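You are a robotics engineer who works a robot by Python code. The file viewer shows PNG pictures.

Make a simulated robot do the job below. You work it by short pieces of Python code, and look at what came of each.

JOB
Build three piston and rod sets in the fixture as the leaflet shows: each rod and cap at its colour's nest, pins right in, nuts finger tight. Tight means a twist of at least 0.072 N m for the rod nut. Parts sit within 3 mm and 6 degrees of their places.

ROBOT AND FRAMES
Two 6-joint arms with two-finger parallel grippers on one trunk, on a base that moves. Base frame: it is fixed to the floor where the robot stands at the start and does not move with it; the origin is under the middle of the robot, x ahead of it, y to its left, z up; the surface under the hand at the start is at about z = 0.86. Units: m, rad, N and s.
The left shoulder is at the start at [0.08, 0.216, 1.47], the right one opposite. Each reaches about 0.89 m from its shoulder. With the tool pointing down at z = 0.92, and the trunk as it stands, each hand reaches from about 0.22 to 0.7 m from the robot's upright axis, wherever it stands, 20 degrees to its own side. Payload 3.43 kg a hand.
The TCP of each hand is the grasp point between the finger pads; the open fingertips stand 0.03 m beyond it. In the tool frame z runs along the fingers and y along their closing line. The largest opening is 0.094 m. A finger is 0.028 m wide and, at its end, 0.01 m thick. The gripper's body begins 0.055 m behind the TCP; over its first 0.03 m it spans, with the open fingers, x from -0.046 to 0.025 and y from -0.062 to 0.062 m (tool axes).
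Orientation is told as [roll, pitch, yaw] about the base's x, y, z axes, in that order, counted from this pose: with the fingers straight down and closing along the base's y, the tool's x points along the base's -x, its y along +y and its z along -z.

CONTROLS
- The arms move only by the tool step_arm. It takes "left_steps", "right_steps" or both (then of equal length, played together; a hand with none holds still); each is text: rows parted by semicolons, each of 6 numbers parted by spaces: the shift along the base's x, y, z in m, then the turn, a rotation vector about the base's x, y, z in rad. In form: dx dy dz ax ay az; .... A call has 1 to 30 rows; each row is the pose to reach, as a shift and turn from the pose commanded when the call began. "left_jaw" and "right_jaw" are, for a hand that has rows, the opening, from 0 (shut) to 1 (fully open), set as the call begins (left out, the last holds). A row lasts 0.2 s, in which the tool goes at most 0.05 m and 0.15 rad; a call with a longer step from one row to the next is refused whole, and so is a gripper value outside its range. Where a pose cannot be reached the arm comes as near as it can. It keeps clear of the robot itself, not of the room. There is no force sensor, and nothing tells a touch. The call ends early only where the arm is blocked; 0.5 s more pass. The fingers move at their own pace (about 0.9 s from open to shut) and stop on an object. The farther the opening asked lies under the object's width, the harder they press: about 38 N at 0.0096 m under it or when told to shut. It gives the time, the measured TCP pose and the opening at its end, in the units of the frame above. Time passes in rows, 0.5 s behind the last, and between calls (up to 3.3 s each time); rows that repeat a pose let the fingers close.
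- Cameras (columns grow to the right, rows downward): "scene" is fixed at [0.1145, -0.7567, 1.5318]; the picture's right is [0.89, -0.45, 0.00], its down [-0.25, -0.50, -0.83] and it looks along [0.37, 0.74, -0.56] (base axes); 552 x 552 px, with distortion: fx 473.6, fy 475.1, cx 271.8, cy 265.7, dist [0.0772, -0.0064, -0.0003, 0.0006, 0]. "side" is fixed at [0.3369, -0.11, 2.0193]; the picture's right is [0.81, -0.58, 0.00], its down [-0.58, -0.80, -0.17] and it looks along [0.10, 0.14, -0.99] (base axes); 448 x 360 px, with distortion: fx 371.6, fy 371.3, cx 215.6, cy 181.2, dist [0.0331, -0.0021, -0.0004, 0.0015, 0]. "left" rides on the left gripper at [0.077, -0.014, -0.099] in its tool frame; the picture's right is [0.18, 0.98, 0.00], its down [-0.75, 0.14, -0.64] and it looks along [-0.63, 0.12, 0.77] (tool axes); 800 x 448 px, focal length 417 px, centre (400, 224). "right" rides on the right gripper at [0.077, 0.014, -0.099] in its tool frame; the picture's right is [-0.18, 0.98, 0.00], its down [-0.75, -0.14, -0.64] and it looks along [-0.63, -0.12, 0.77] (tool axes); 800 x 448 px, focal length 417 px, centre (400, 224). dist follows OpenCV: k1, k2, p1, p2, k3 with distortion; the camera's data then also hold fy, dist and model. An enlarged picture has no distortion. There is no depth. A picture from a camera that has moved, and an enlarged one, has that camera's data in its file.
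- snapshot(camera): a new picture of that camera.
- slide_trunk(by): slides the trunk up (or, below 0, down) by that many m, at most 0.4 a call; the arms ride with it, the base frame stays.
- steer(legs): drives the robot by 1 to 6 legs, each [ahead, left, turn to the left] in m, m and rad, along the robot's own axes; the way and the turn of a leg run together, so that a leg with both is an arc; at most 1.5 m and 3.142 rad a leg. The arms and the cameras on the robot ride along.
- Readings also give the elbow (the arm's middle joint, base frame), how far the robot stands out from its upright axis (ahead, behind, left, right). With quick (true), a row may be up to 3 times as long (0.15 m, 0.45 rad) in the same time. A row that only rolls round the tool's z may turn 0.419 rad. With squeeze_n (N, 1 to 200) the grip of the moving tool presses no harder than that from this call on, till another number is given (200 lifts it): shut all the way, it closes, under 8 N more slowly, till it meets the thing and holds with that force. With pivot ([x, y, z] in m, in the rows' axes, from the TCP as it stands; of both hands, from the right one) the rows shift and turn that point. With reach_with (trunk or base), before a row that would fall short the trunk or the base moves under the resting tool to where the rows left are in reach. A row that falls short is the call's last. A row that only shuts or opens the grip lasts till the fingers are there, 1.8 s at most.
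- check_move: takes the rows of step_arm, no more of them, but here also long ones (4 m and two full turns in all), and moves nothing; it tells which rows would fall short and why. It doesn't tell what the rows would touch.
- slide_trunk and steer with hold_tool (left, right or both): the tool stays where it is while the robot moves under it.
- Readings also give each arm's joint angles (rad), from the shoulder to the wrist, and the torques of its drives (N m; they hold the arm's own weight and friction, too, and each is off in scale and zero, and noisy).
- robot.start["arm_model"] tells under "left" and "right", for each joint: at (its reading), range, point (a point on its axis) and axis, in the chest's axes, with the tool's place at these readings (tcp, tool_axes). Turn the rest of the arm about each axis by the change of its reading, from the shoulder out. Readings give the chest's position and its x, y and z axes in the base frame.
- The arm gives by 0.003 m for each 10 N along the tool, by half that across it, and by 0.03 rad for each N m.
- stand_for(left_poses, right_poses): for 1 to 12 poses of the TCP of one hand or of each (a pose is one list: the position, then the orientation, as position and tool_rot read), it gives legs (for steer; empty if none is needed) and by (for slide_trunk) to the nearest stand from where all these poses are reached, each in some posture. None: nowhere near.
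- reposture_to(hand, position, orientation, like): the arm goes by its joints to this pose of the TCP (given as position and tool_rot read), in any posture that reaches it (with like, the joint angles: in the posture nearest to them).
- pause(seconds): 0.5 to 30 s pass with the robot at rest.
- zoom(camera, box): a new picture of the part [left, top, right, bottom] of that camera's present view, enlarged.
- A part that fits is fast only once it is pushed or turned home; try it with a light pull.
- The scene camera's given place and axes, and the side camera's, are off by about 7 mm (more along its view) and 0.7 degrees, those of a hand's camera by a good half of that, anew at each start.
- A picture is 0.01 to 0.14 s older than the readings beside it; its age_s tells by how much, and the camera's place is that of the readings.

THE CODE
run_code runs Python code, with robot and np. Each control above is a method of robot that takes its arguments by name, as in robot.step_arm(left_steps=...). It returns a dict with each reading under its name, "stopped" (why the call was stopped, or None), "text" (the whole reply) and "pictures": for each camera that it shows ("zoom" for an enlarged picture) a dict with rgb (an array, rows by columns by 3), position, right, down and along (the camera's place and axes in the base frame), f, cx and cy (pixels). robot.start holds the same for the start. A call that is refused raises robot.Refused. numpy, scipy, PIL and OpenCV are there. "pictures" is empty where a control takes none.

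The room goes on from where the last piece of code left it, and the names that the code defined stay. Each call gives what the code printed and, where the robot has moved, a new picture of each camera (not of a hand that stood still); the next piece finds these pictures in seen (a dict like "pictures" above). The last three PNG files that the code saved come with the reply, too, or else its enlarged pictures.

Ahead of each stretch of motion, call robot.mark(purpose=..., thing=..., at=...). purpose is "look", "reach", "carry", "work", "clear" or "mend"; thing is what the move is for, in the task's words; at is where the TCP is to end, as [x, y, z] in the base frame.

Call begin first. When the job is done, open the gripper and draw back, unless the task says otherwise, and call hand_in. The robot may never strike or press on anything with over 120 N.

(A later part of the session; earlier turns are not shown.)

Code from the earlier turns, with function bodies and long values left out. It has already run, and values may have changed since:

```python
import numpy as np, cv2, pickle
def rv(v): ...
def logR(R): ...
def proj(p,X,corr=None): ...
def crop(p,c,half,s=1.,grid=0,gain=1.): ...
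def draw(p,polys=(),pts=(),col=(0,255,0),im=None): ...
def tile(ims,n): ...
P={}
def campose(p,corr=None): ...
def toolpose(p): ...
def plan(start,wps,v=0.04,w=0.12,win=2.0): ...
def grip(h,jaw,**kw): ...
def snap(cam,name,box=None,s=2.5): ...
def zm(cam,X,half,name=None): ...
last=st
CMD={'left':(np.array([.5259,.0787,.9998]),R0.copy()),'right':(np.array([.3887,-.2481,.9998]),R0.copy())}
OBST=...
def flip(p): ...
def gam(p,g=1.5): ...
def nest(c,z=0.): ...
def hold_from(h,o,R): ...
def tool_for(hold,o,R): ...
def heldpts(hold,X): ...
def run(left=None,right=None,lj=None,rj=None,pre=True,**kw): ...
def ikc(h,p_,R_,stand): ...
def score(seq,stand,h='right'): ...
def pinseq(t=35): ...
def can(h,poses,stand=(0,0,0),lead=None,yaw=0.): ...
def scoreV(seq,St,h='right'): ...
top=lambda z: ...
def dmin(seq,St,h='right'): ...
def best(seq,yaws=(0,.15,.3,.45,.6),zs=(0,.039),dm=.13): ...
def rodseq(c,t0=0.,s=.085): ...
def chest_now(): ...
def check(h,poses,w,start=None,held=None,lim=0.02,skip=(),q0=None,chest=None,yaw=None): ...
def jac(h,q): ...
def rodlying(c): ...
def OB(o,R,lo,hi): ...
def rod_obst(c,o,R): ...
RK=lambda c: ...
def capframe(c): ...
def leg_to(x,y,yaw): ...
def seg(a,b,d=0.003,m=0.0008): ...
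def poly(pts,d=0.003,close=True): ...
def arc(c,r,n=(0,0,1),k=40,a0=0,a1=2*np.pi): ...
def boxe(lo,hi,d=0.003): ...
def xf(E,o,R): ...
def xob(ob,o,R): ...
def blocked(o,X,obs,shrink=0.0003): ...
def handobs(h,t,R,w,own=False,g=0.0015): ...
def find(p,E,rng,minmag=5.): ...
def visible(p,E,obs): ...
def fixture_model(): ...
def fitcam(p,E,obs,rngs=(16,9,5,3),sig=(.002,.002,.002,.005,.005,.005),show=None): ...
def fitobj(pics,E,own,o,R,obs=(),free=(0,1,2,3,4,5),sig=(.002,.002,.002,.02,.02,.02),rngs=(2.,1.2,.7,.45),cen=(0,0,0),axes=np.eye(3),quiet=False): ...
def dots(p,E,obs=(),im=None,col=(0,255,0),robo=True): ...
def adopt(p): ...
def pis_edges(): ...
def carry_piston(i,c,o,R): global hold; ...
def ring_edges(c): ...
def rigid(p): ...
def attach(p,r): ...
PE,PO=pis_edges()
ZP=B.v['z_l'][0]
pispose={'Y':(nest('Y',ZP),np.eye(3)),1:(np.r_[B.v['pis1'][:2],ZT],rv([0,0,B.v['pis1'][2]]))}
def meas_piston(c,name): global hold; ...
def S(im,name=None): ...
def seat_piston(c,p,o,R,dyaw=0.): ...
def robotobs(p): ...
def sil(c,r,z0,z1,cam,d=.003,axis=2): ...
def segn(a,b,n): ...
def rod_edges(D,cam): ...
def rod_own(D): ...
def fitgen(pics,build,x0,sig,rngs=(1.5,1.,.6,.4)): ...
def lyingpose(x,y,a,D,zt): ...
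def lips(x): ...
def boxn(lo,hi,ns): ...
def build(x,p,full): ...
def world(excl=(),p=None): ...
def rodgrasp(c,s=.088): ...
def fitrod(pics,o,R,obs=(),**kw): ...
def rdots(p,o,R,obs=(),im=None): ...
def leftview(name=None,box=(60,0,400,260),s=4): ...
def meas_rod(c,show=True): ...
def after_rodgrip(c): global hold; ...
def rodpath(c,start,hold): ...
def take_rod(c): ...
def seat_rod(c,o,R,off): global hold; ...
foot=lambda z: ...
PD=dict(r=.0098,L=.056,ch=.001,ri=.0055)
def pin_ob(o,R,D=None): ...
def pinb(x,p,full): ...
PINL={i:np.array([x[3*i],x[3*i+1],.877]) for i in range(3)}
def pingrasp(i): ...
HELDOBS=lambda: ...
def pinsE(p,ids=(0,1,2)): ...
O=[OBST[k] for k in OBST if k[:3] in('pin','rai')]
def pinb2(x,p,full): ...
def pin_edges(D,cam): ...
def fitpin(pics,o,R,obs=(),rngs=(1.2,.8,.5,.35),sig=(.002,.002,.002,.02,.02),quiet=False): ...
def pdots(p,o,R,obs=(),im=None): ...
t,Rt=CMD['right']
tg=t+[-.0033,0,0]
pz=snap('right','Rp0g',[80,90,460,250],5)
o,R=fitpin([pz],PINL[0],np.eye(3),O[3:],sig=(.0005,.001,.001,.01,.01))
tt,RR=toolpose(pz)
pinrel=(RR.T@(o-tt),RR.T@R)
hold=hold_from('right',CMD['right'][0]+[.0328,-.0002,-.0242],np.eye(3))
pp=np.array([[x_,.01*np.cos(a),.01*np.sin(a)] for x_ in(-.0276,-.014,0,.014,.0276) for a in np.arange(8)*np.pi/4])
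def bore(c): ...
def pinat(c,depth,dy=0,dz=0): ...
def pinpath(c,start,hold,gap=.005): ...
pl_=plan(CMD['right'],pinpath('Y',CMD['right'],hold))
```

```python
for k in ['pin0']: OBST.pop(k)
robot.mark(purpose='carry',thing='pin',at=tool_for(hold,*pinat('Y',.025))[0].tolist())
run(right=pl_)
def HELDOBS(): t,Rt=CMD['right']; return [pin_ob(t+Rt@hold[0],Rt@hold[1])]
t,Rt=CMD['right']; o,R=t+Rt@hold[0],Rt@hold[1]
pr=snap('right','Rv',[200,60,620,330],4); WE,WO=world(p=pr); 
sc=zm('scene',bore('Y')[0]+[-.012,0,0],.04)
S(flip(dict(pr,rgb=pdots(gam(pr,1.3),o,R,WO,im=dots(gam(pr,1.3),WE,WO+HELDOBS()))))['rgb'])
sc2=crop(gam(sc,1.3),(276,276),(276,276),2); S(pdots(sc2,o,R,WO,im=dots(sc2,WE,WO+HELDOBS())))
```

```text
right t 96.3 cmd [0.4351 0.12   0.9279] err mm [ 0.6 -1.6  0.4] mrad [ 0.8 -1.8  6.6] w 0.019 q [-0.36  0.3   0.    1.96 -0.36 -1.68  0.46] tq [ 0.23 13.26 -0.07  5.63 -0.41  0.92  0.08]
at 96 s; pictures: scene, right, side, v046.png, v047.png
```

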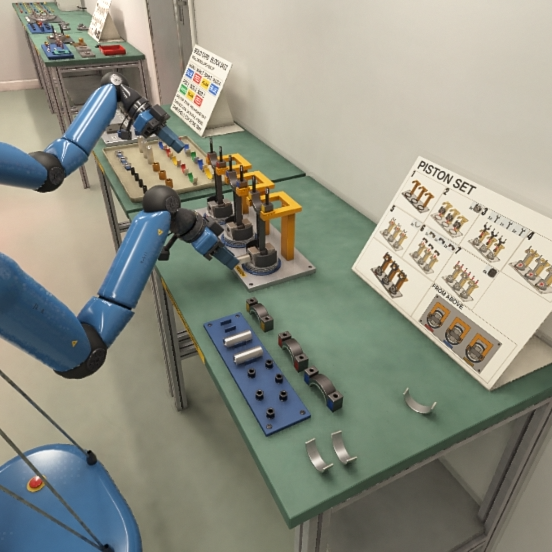

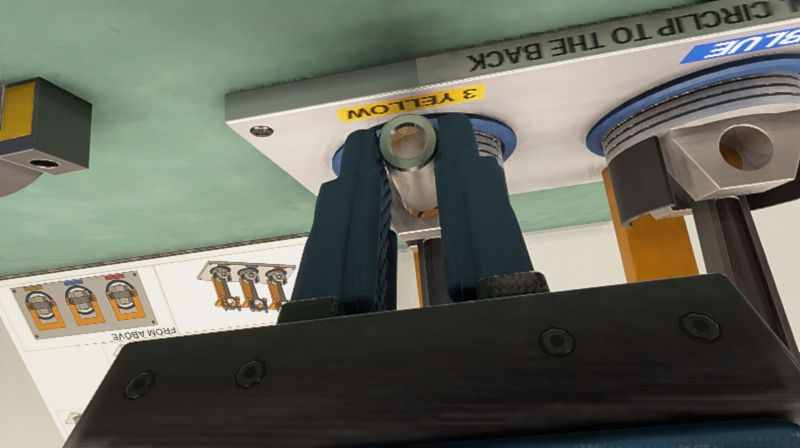

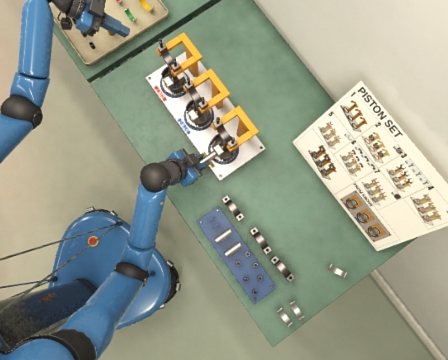

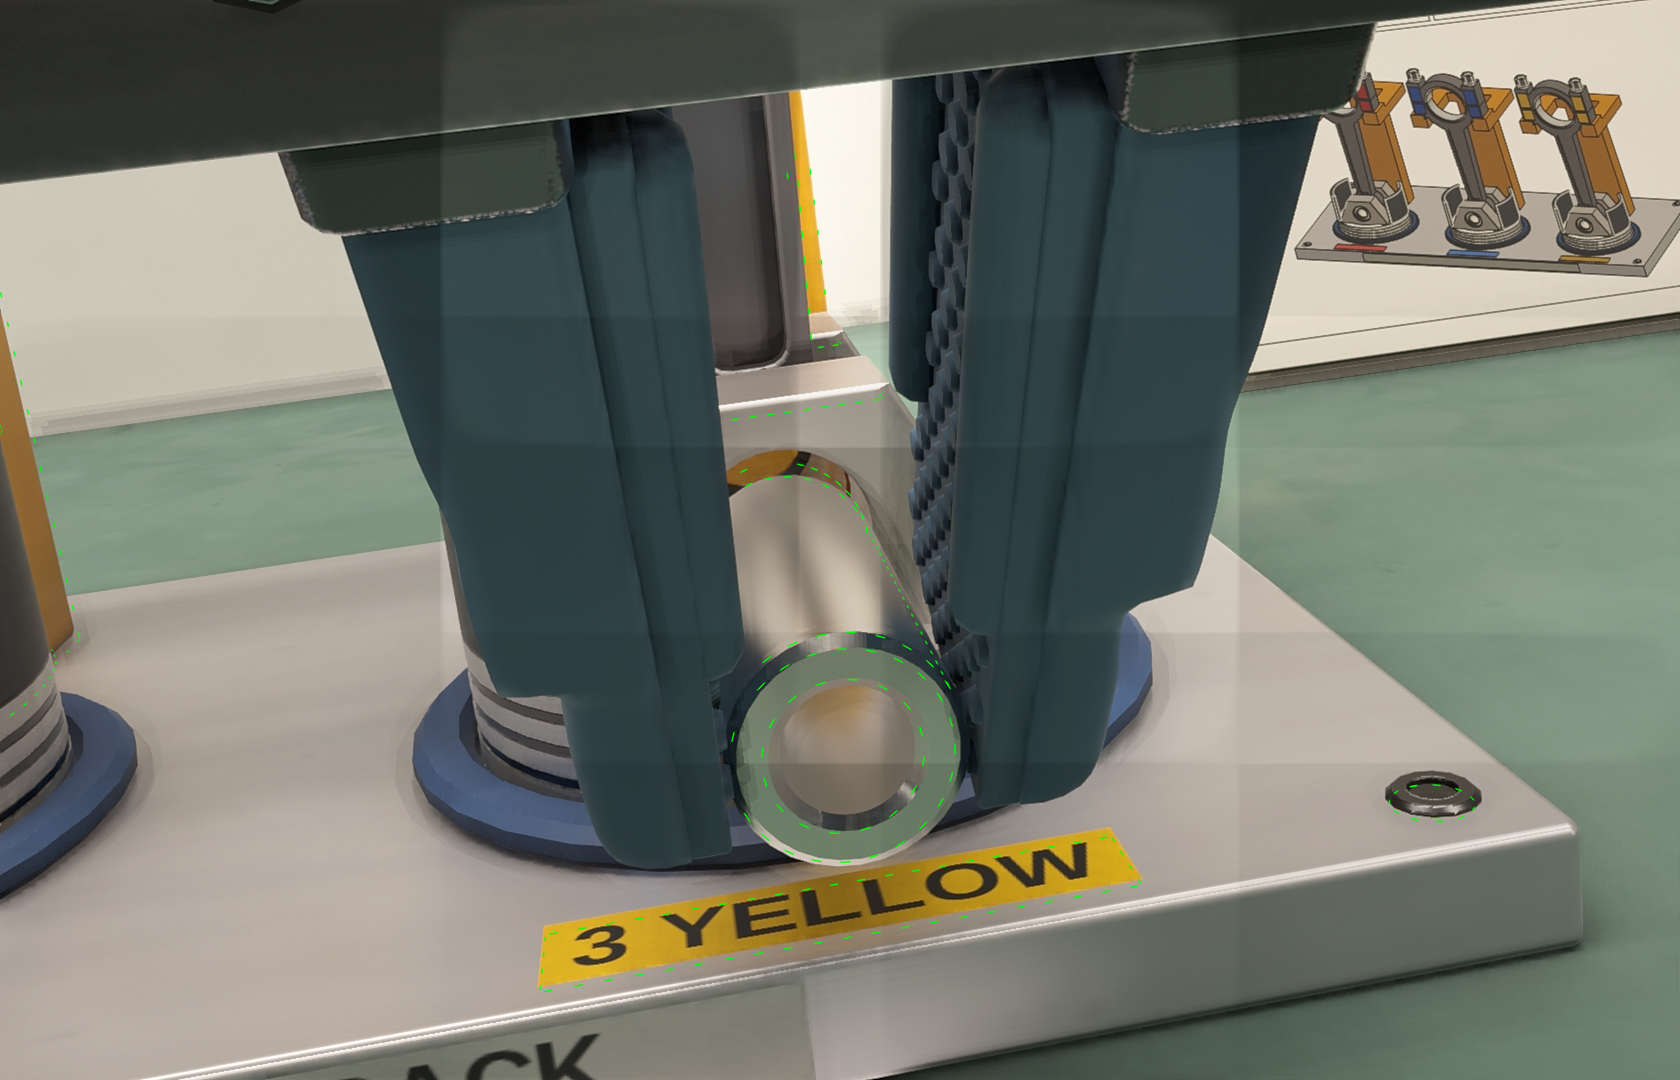

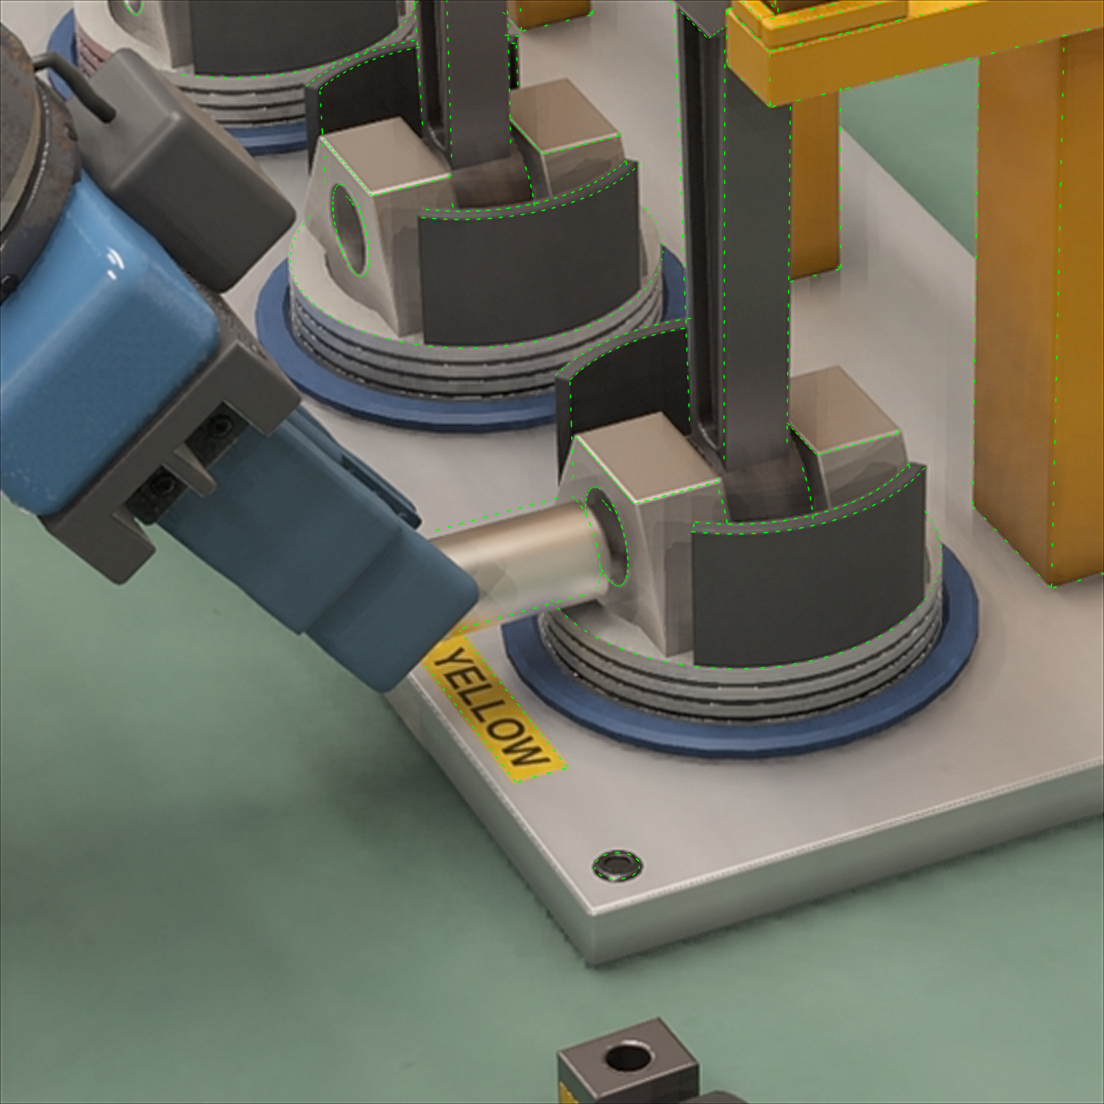

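```python
def meas_pin(c,guess=None,show=True,fitpis=False):
    t,Rt=CMD['right']; o,R=guess or (t+Rt@hold[0],Rt@hold[1])
    pr=snap('right','Rv',[190,0,800,320],3.2); WE,WO=world(p=pr); po=[pin_ob(o,R)]
    fitcam(pr,WE,WO+po,rngs=(20,12,8,5,3))
    tt,RR=toolpose(pr)
    if guess is None: o,R=tt+RR@pinrel[0],RR@pinrel[1]
    sc=zm('scene',bore(c)[0]+[-.005,0,0],.045)
    if fitpis:
        oo,RRp=fitobj([pr,sc],PE,PO,*pispose[c],obs=world([c])[1]+[pin_ob(o,R)],free=(0,1,2,3,4,5),sig=(.001,.001,.0003,.005,.005,.02),rngs=(1.2,.7,.45)); pispose[c]=(oo,RRp); WE,WO=world(p=pr)
    o,R=fitpin([pr,sc],o,R,WO,rngs=(1.,.7,.5,.35),sig=(.001,.001,.001,.01,.01))
    b,Rb=bore(c); fr=Rb.T@(o+R@[PD['L']/2,0,0]-b); print('front end - bore (depth,y,z)',(1000*fr).round(2),'pin turn rel. bore deg',np.degrees(logR(Rb.T@R)).round(2),'pin in tool',(RR.T@(o-tt)).round(4))
    if show:
        a=flip(gam(pr,1.3)); a=crop(a,proj(a,b+[-.02,0,0]),(330,300),1.5); a=pdots(a,o,R,WO,im=dots(a,WE,WO+[pin_ob(o,R)]))
        s2=gam(sc,1.3); s2=crop(s2,proj(s2,b),(150,150),3); s2=pdots(s2,o,R,WO,im=dots(s2,WE,WO+[pin_ob(o,R)])); S(tile([a,s2],2)[:,:1900])
    return o,R
o,R=meas_pin('Y',fitpis=True); print(pispose['Y'][0]-nest('Y',ZP), np.degrees(logR(pispose['Y'][1])))
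```

```text
fitcam n 358 med 0.76 true-read [ 1.3  0.2 -1.1 -1.1  5.8 -1.5] true-cmd [ 1.4 -0.6 -1.2 -0.8  3.6  4.1] sd [0.2 0.2 0.2 0.7 1.8 1. ]
fitobj n [25, 183] shift [-0.06 -0.2   0.05  0.14 -0.79  4.05] sd [0.18 0.22 0.12 2.85 3.33 7.66]
pin shift [ 0.52 -0.05 -0.17 -1.66  0.32] sd [0.22 0.06 0.08 2.23 2.3 ]
front end - bore (depth,y,z) [-3.04 -0.12 -1.54] pin turn rel. bore deg [ 0.07  0.18 -0.32] pin in tool [-0.0113 -0.0001  0.0397]
[-0.0001 -0.0002  0.0001] [ 0.008  -0.0452  0.2322]
at 96 s; pictures: v048.png
```

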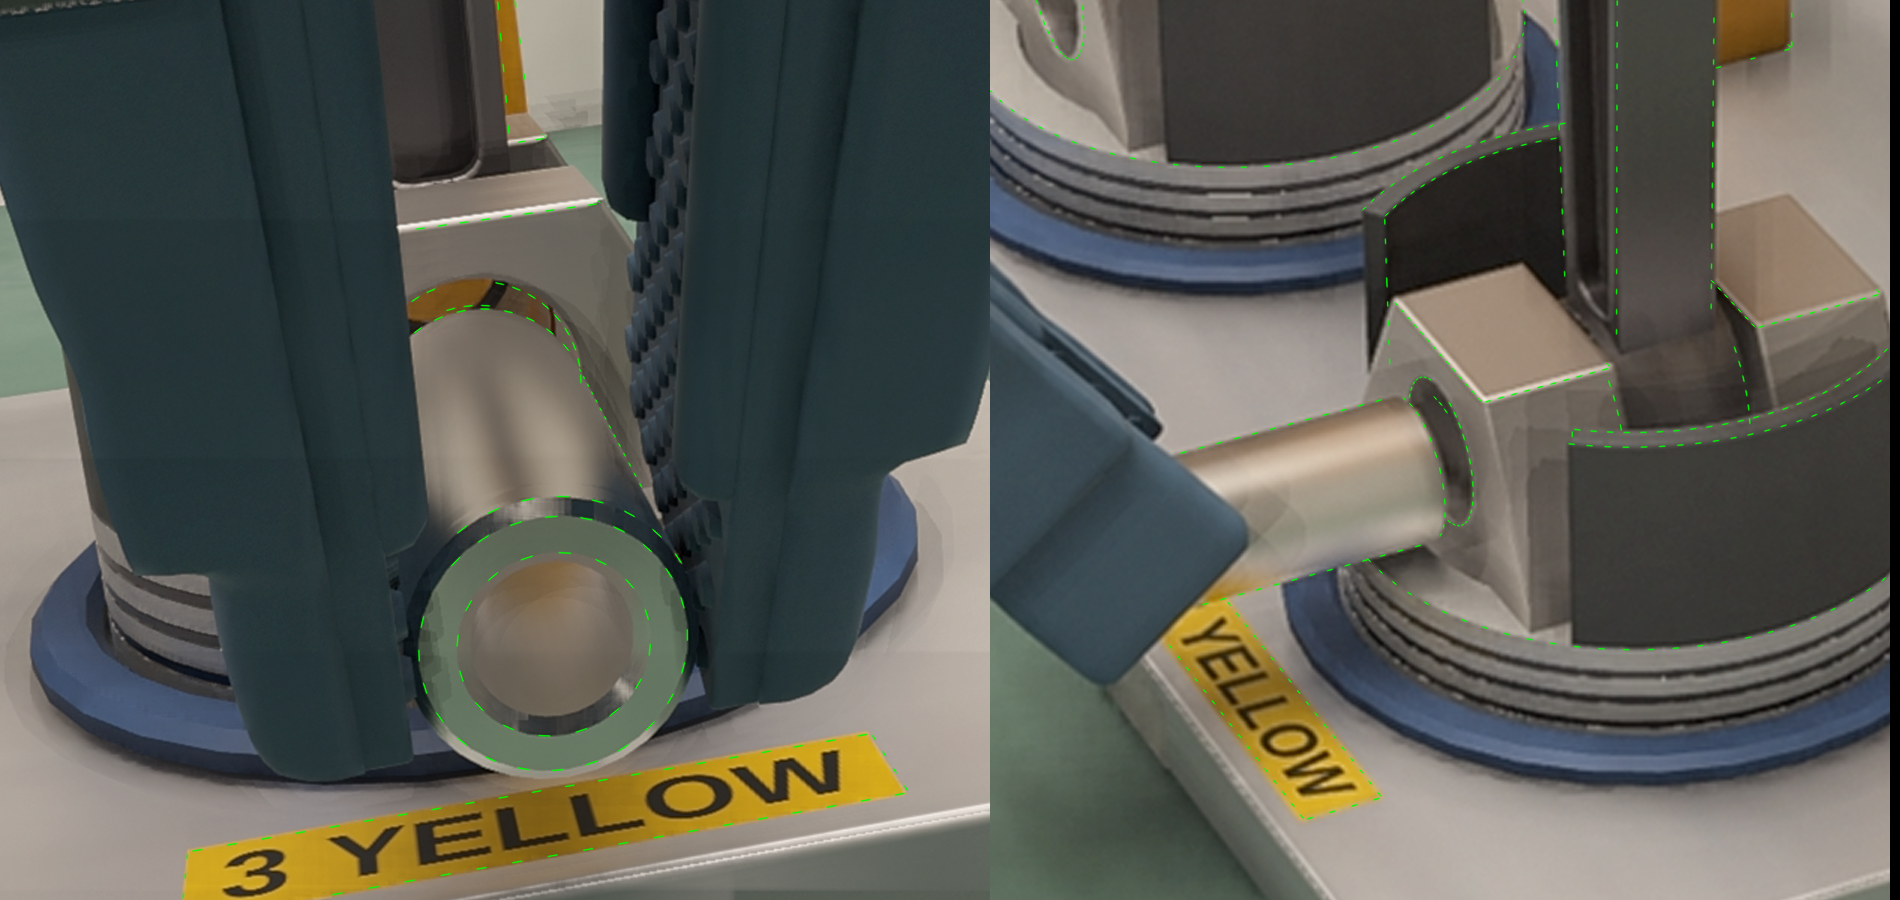

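```python
hold=hold_from('right',o,R); tt,RR=toolpose(P['Rv']); pinrel=(RR.T@(o-tt),RR.T@R)
t,Rt=CMD['right']
robot.mark(purpose='work',thing='pin',at=(t+[.029,0,.0016]).tolist())
run(right=[(t+[.0003,.0001,.0017],Rt),(t+[.0012,.0001,.0017],Rt),(t+[.003,.0001,.0017],Rt),(t+[.005,.0001,.0017],Rt),(t+[.007,.0001,.0017],Rt)])
o,R=meas_pin('Y',fitpis=True); print(pispose['Y'][0]-nest('Y',ZP), np.degrees(logR(pispose['Y'][1])))
```

```text
right t 97.6 cmd [0.4421 0.1201 0.9296] err mm [ 0.3 -0.8  1. ] mrad [0.8 1.2 5.6] w 0.019 q [-0.35  0.31  0.    1.95 -0.36 -1.68  0.45] tq [ 1.41 14.84 -0.08  5.61 -0.64  1.31  0.03]
fitcam n 346 med 0.64 true-read [ 0.3  0.2 -0.9  0.2  3.9 -0.6] true-cmd [-0.3 -0.5 -0.3  0.4  4.6  5.1] sd [0.2 0.1 0.1 0.7 1.7 1.1]
fitobj n [19, 164] shift [ 1.    0.15  0.03 -0.2  -2.08  4.15] sd [0.22 0.2  0.12 2.86 4.1  6.56]
pin shift [-0.51  0.05  0.17  1.22  0.47] sd [0.24 0.05 0.1  3.6  2.22]
front end - bore (depth,y,z) [0.78 0.21 1.25] pin turn rel. bore deg [ 0.15  0.42 -0.48] pin in tool [-0.011  -0.      0.0392]
[ 0.0009 -0.      0.0001] [-0.0038 -0.1642  0.4703]
at 98 s; pictures: scene, right, side, v049.png
```

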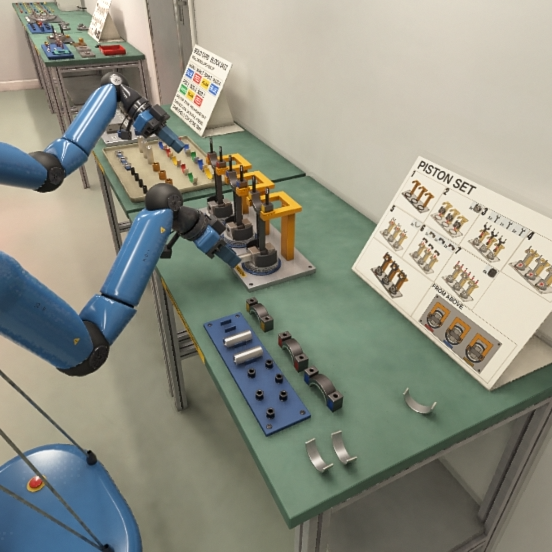

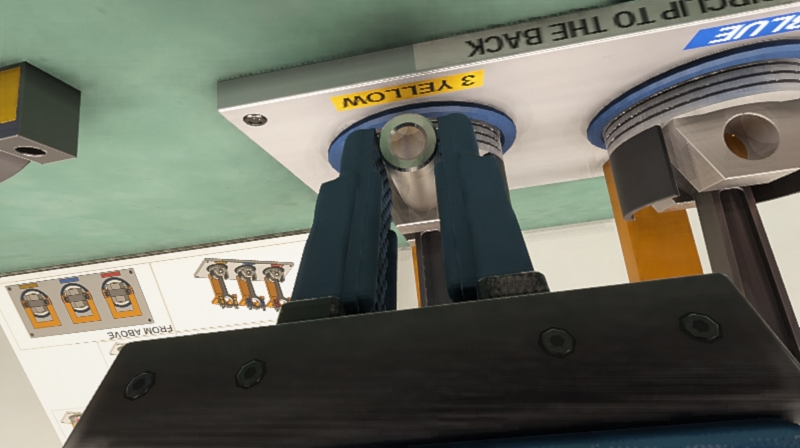

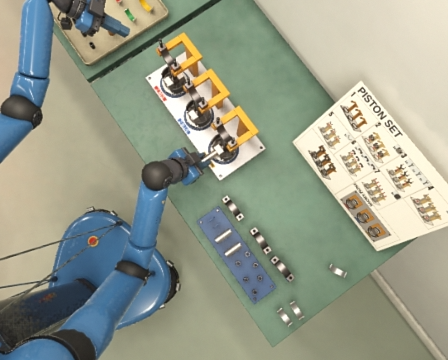

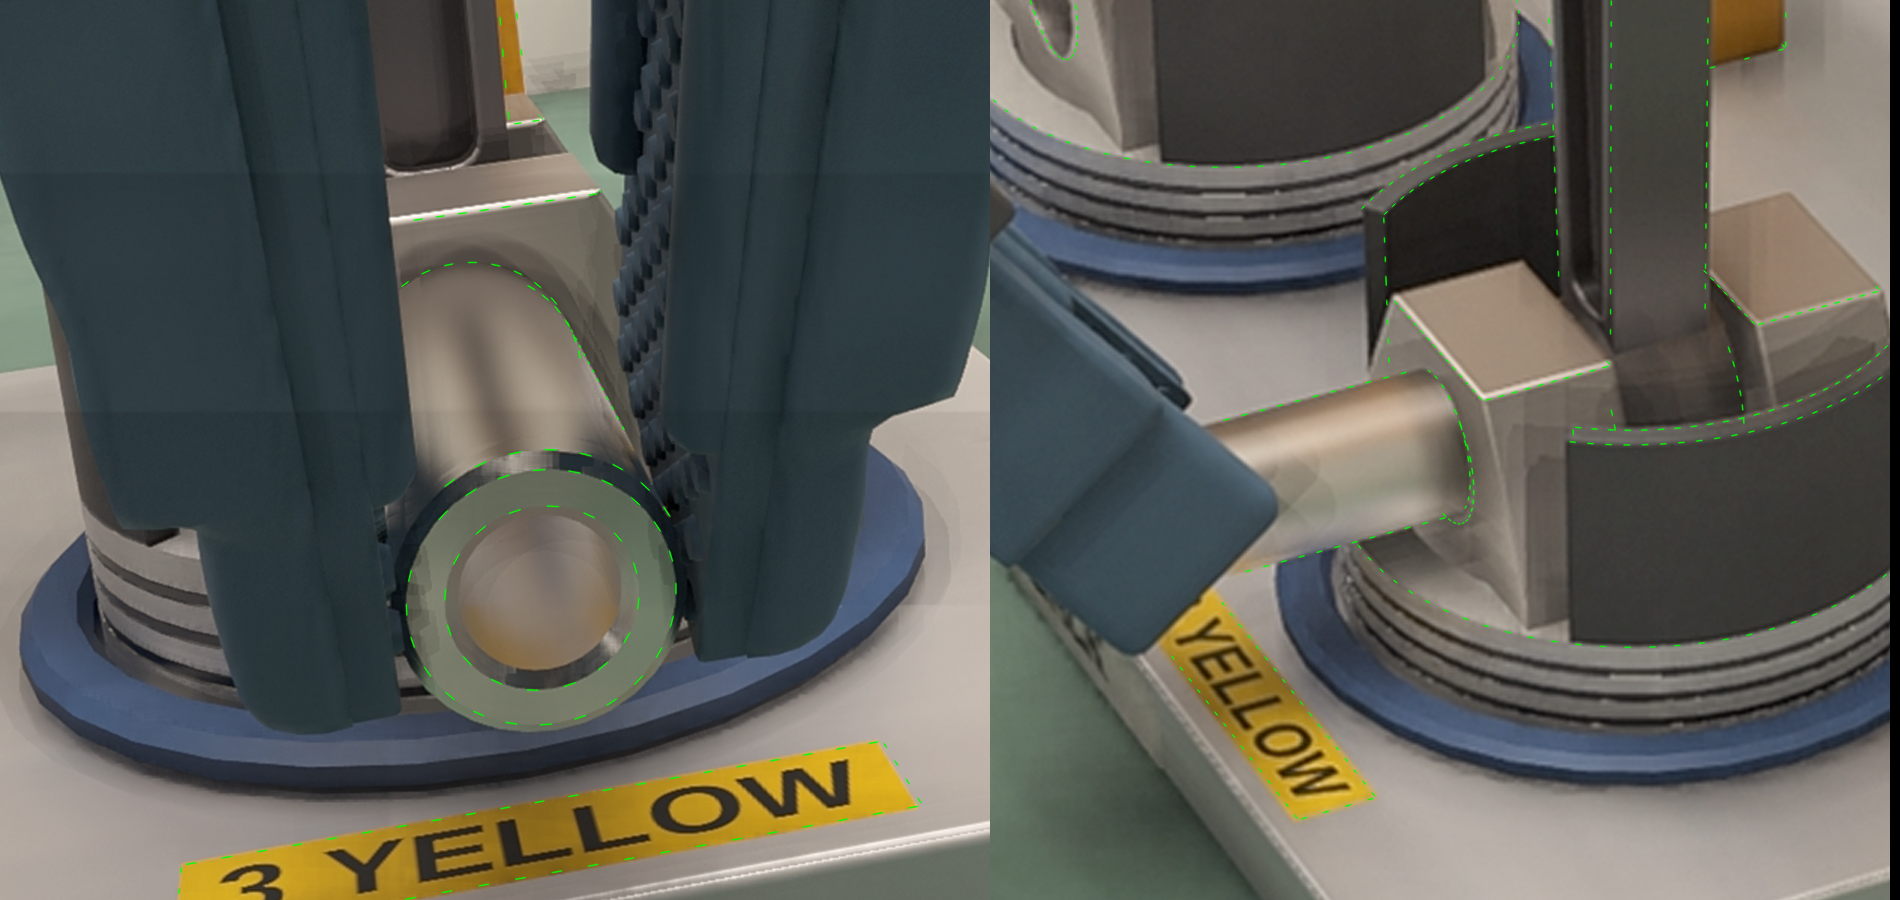

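```python
t,Rt=CMD['right']
run(right=[(t+[0,-.0001,-.0008],Rt),(t+[.0003,-.0002,-.0014],Rt)])
o,R=meas_pin('Y',fitpis=True); print(pispose['Y'][0]-nest('Y',ZP), np.degrees(logR(pispose['Y'][1])))
```

```text
right t 98.3 cmd [0.4424 0.1199 0.9282] err mm [ 0.9 -1.8  1.4] mrad [ 1.6 -2.8  4.2] w 0.019 q [-0.35  0.31  0.    1.94 -0.36 -1.67  0.46] tq [-0.1  13.16 -0.08  5.63 -0.5   0.86  0.1 ]
fitcam n 343 med 0.76 true-read [ 1.1  0.5 -0.4 -0.7  5.4  0.2] true-cmd [ 1.4 -0.7  0.3  0.2  3.   4.5] sd [0.2 0.2 0.1 0.8 1.8 1.2]
fitobj n [23, 173] shift [-0.04 -0.16  0.16 -0.59 -2.16 -3.63] sd [0.21 0.19 0.13 2.85 4.07 6.43]
pin shift [-0.26  0.04  0.13 -0.6   0.93] sd [0.34 0.06 0.12 4.46 2.42]
front end - bore (depth,y,z) [ 3.22 -0.2   0.43] pin turn rel. bore deg [ 0.17  0.35 -0.28] pin in tool [-0.0112 -0.0001  0.0394]
[ 0.0009 -0.0002  0.0002] [-0.0383 -0.2881  0.2625]
at 98 s; pictures: scene, side, v050.png
```

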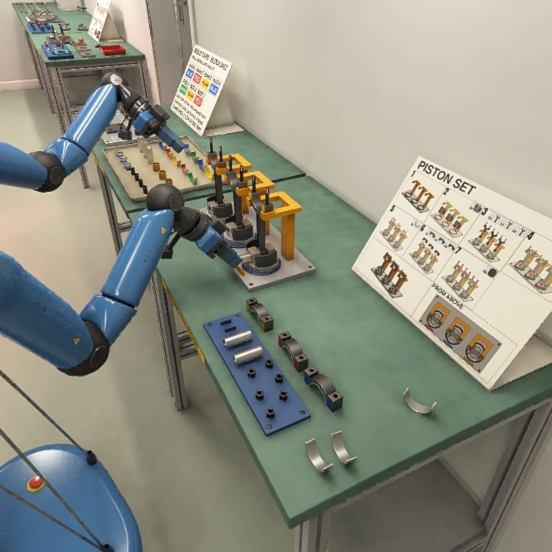

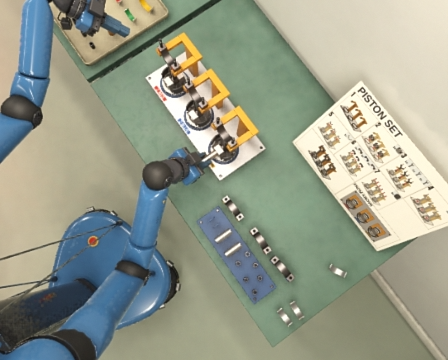

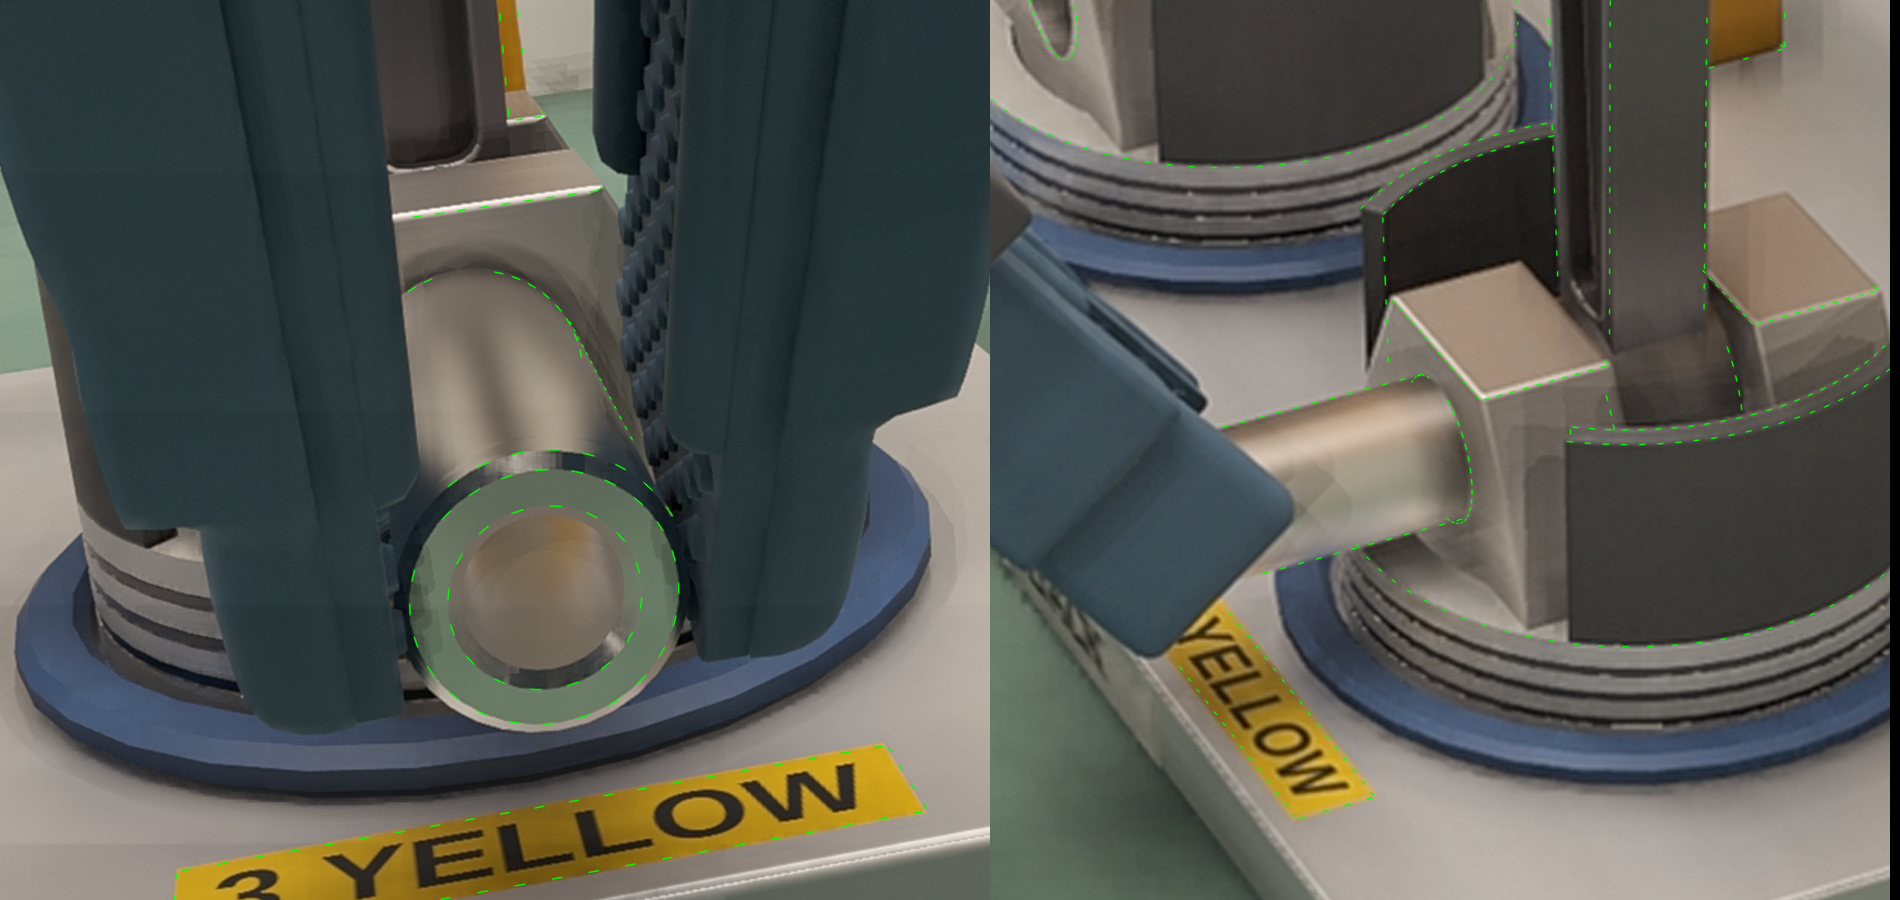

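```python
t,Rt=CMD['right']
run(right=plan(CMD['right'],[(t+[.003,.0001,-.0003],Rt,.003),(t+[.0245,.0001,-.0003],Rt,.004)]))
o,R=meas_pin('Y',fitpis=True); print(pispose['Y'][0]-nest('Y',ZP), np.degrees(logR(pispose['Y'][1])))
```

```text
right t 100.4 cmd [0.4669 0.12   0.9279] err mm [ 0.7 -0.8  1.1] mrad [ 0.  -4.8  3. ] w 0.019 q [-0.32  0.36  0.    1.87 -0.34 -1.64  0.44] tq [-0.57 14.34 -0.06  4.93 -0.15  0.77  0.08]
fitcam n 281 med 0.73 true-read [ 0.1  0.1 -0.7 -1.2  4.3 -0.1] true-cmd [ 0.3 -0.1  0.1 -1.6 -0.1  2.9] sd [0.1 0.1 0.1 0.9 2.  0.9]
fitobj n [36, 170] shift [  0.1   -0.08   0.24   0.73  -1.95 -10.42] sd [0.22 0.13 0.09 2.44 3.88 4.56]
pin shift [-0.34 -0.12  0.17 -1.24 -4.68] sd [0.47 0.21 0.29 7.86 7.55]
front end - bore (depth,y,z) [26.58 -0.04 -0.15] pin turn rel. bore deg [ 0.02  0.25 -0.09] pin in tool [-0.0112 -0.0002  0.0393]
[ 0.001  -0.0003  0.0005] [ 0.0018 -0.3995 -0.3346]
at 100 s; pictures: scene, right, side, v051.png
```

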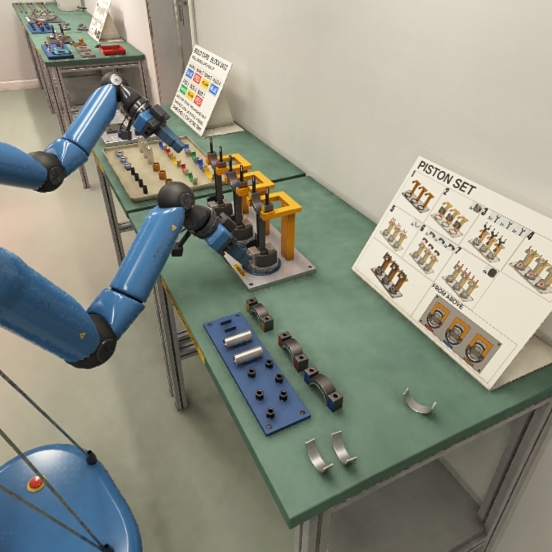

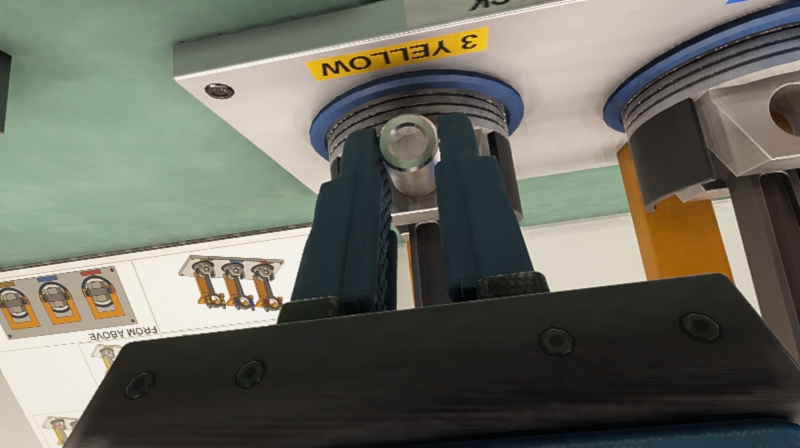

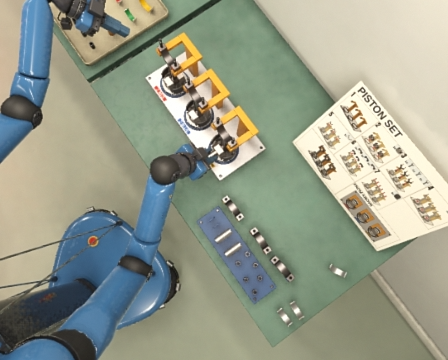

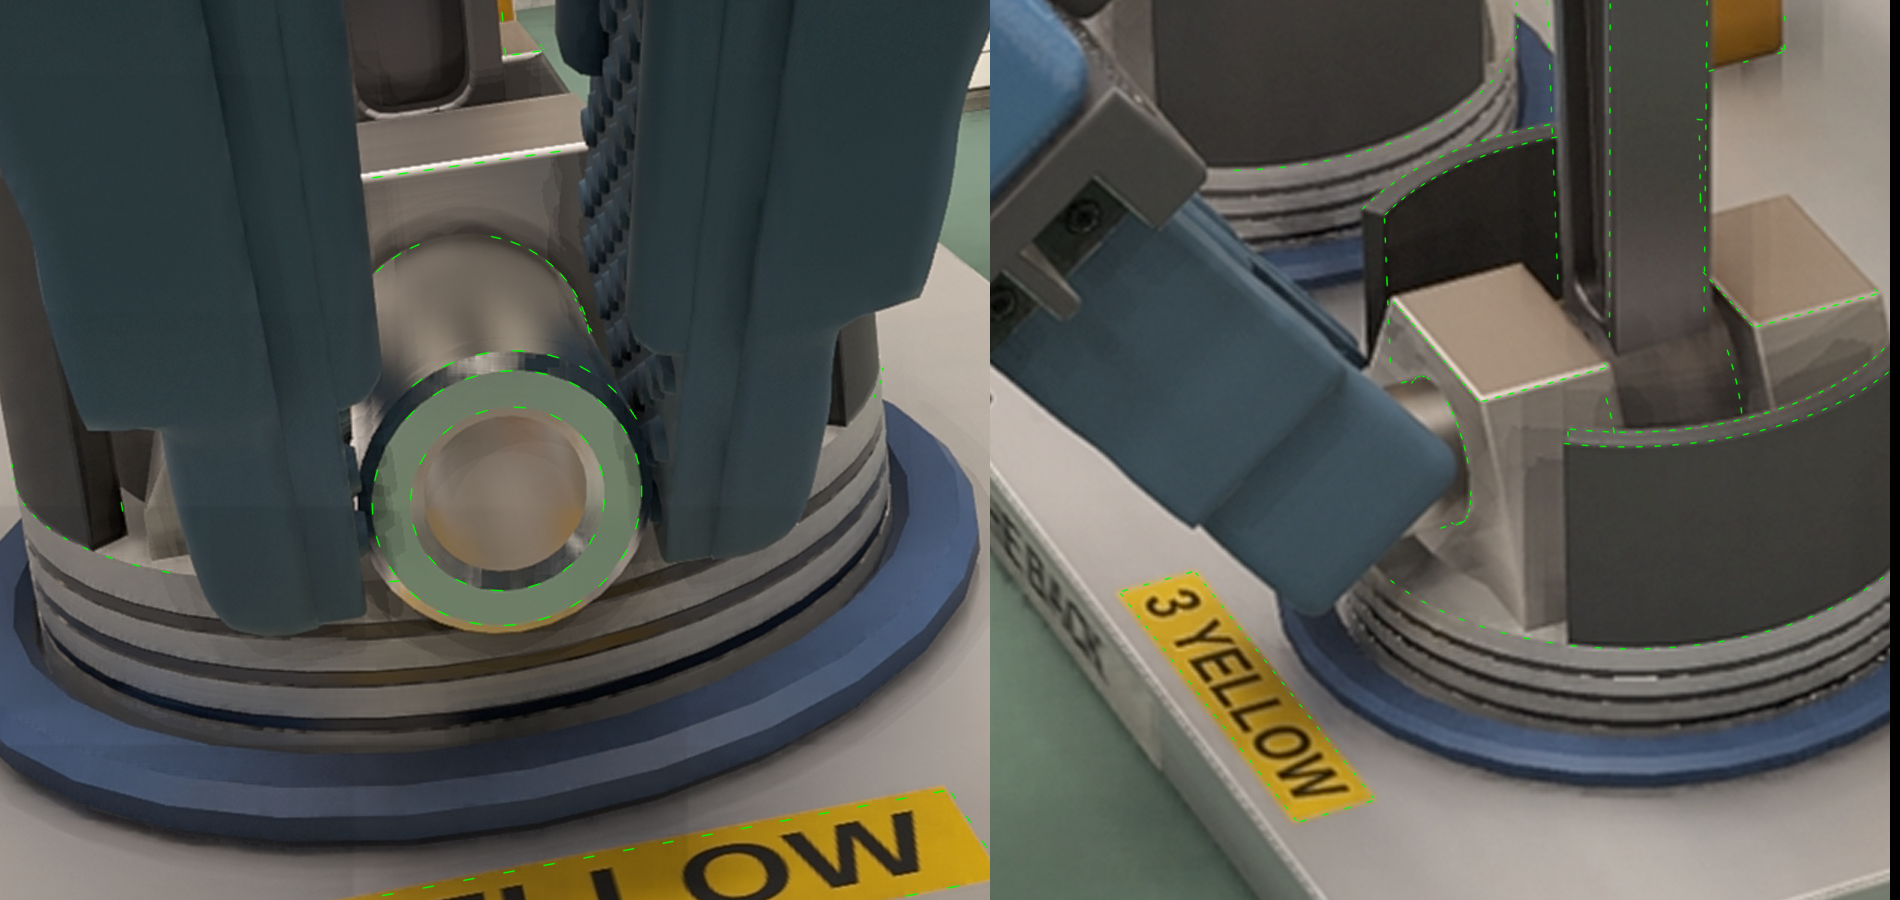

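```python
t,Rt=CMD['right']; tt,RR=toolpose(P['Rv']); dlt=tt-t; b,Rb=bore('Y')
def pushpath(c,t,Rt,dlt,rear,over=.0025):
    b,Rb=bore(c); y=b[1]+.0243-dlt[1]; z=b[2]+.019-dlt[2]; xb=rear-.0283-.0055-dlt[0]; xe=b[0]+over-.0283-dlt[0]
    return [np.array(v) for v in([t[0]-.007,t[1]+.001,t[2]],[t[0]-.018,t[1]+.003,t[2]-.001],[xb+.001,t[1]+.006,t[2]-.002],[xb,t[1]+.014,z+.001],[xb+.001,y,z],[xb+.005,y,z])]+[np.array([x_,y,z]) for x_ in np.r_[np.linspace(xb+.011,xe-.004,4),xe-.0015,xe]]
rear=(o-R@[PD['L']/2,0,0])[0]; pth=pushpath('Y',t,Rt,dlt,rear); print(np.round(pth,4))
robot.mark(purpose='work',thing='pin',at=pth[-1].tolist())
grip('right',.40)
run(right=[(v,Rt) for v in pth])
HELDOBS=lambda:[]
def look_pin(c,depth=.057):
    o,R=pinat(c,depth); pr=snap('right','Rv',[190,0,800,320],3.2); WE,WO=world(p=pr); fitcam(pr,WE,WO,rngs=(20,12,8,5,3)); b=bore(c)[0]
    sc=zm('scene',b+[-.005,0,0],.045); p2=zm('right',b,.03)
    S(tile([cv2.resize(flip(gam(p2,1.3))['rgb'],None,fx=1.3,fy=1.3),crop(gam(sc,1.3),proj(sc,b),(150,150),3)],2)); return pr,sc
pr,sc=look_pin('Y')
```

```text
[[0.4599 0.121  0.9279]
 [0.4489 0.123  0.9269]
 [0.4395 0.126  0.9259]
 [0.4385 0.134  0.9238]
 [0.4395 0.1442 0.9228]
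 [0.4435 0.1442 0.9228]
 [0.4495 0.1442 0.9228]
 [0.4567 0.1442 0.9228]
 [0.4639 0.1442 0.9228]
 [0.4711 0.1442 0.9228]
 [0.4736 0.1442 0.9228]
 [0.4751 0.1442 0.9228]]
right t 101.1 cmd [0.4669 0.12   0.9279] err mm [-0.9  0.3  1. ] mrad [-0.8 -5.8  4.4] w 0.038 q [-0.32  0.36  0.    1.87 -0.34 -1.64  0.44] tq [ 0.62 13.95 -0.07  5.31 -0.24  0.7   0.02]
right t 103.9 cmd [0.4751 0.1442 0.9228] err mm [-1.6 -0.1  1.1] mrad [ 0.  -0.8  1. ] w 0.038 q [-0.36  0.4   0.    1.78 -0.36 -1.61  0.49] tq [ 0.2  16.44 -0.06  5.5  -0.38  1.47  0.01]
fitcam n 449 med 0.84 true-read [ 1.2 -0.6 -0.9 -0.3  3.2 -0.3] true-cmd [-0.8 -0.3 -0.6 -1.4  3.  -0.3] sd [0.1 0.1 0.1 0.7 1.6 1.1]
picture scaled by 0.9615384615384616
at 104 s; pictures: scene, right, side, v052.png
```

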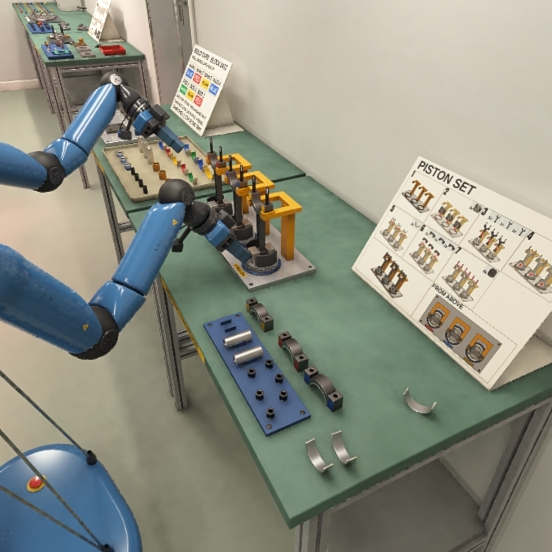

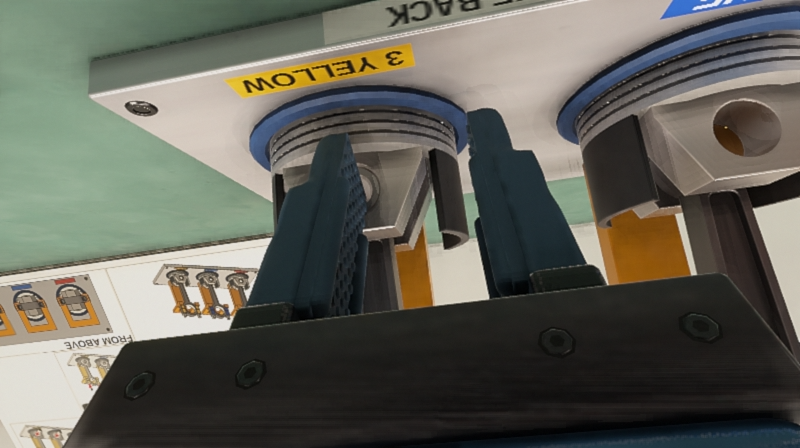

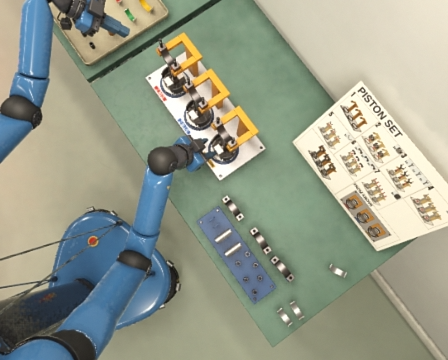

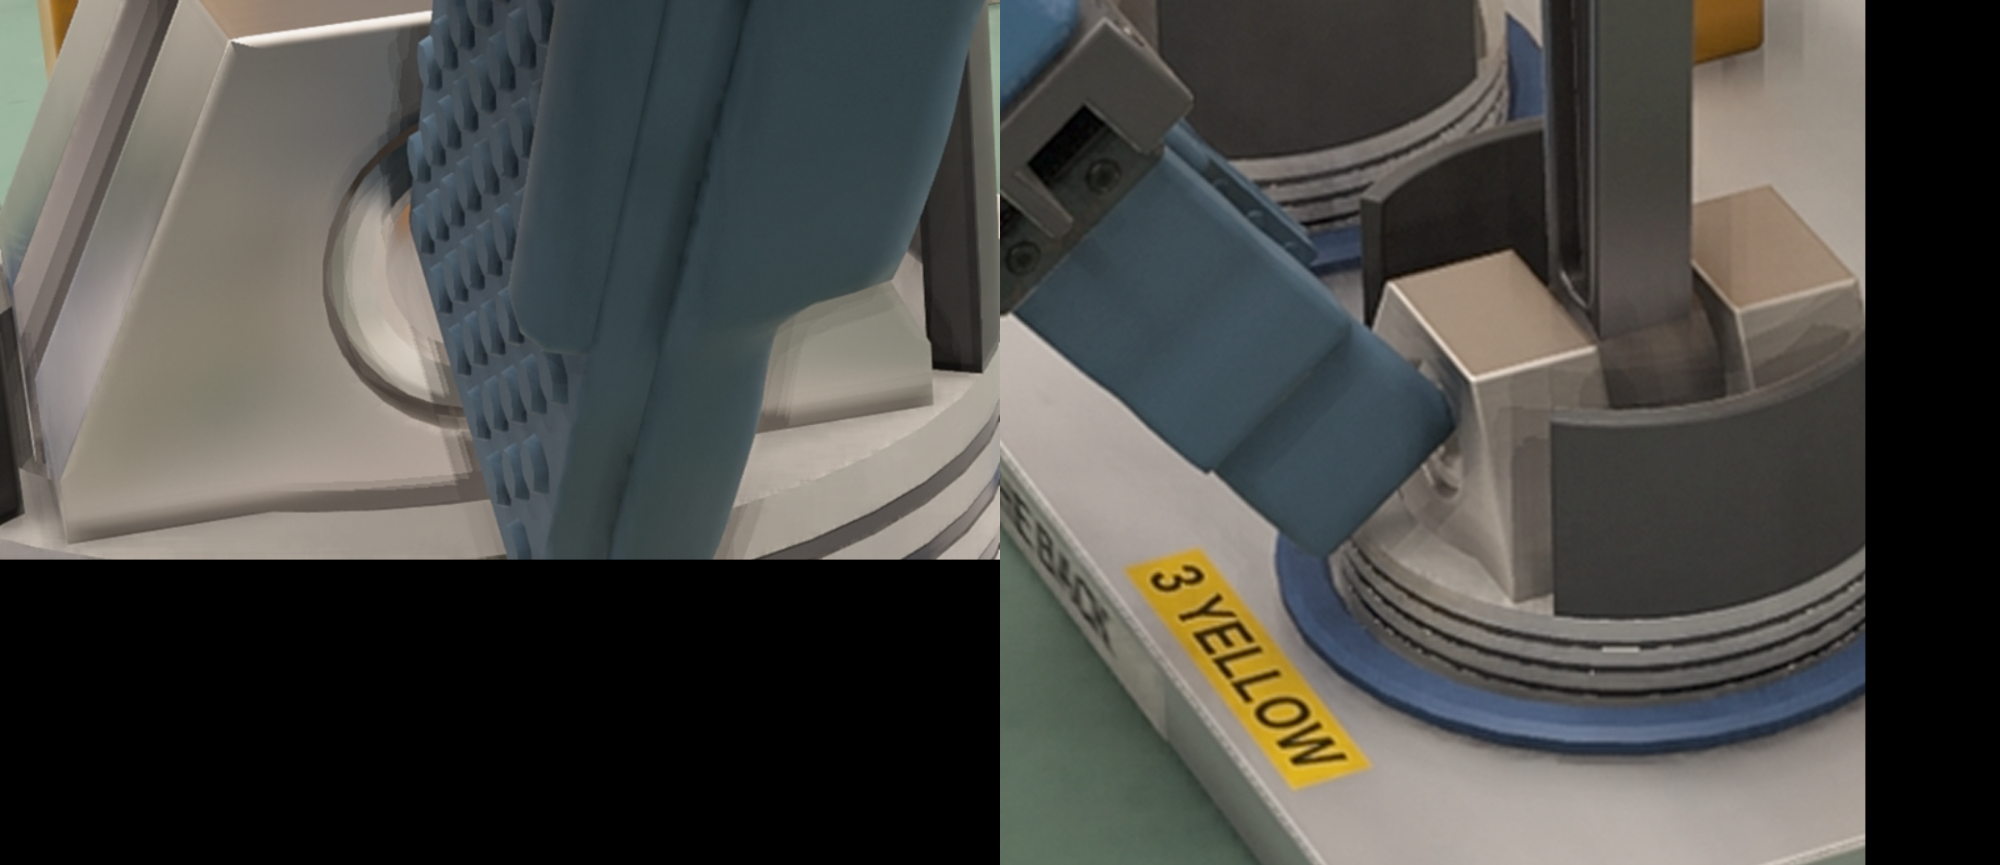

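```python
oo,RRp=fitobj([pr,sc],PE,PO,*pispose['Y'],obs=world(['Y'])[1],sig=(.001,.001,.0003,.005,.005,.02),rngs=(1.2,.7,.45)); print(oo-nest('Y',ZP),np.degrees(logR(RRp)))
def rings(q,oo,RRp,ds=(0,.0017),cols=((0,255,0),(255,0,0),(0,128,255))):
    im=draw(q,[xf(arc([-.0293,0,.0302],.0104,(1,0,0),60),oo,RRp)[:,:3]],col=(255,255,0))
    for d,col in zip(ds,cols): im=dots(q,xf(np.vstack([arc([-.0293+d,0,.0299],r_,(1,0,0),24) for r_ in(.00898,.00647)]),oo,RRp),im=im,col=col,robo=False)
    return im
p2=zm('right',bore('Y')[0]+[0,.005,0],.016); p2['err']=pr['err']; s2=zm('scene',bore('Y')[0],.02)
a=flip(gam(p2,1.2)); a=crop(a,proj(a,bore('Y')[0]),(180,180),2.5); s3=crop(gam(s2,1.3),proj(s2,bore('Y')[0]),(100,100),4.5)
S(tile([rings(a,oo,RRp),rings(s3,oo,RRp)],2)); S(tile([a,s3],2))
```

```text
fitobj n [134, 167] shift [-0.58  0.02  0.   -1.51 12.59 -3.61] sd [0.17 0.08 0.06 1.62 1.95 1.79]
[ 0.0004 -0.0002  0.0005] [-0.0877  0.3216 -0.5412]
at 104 s; pictures: v053.png, v054.png
```

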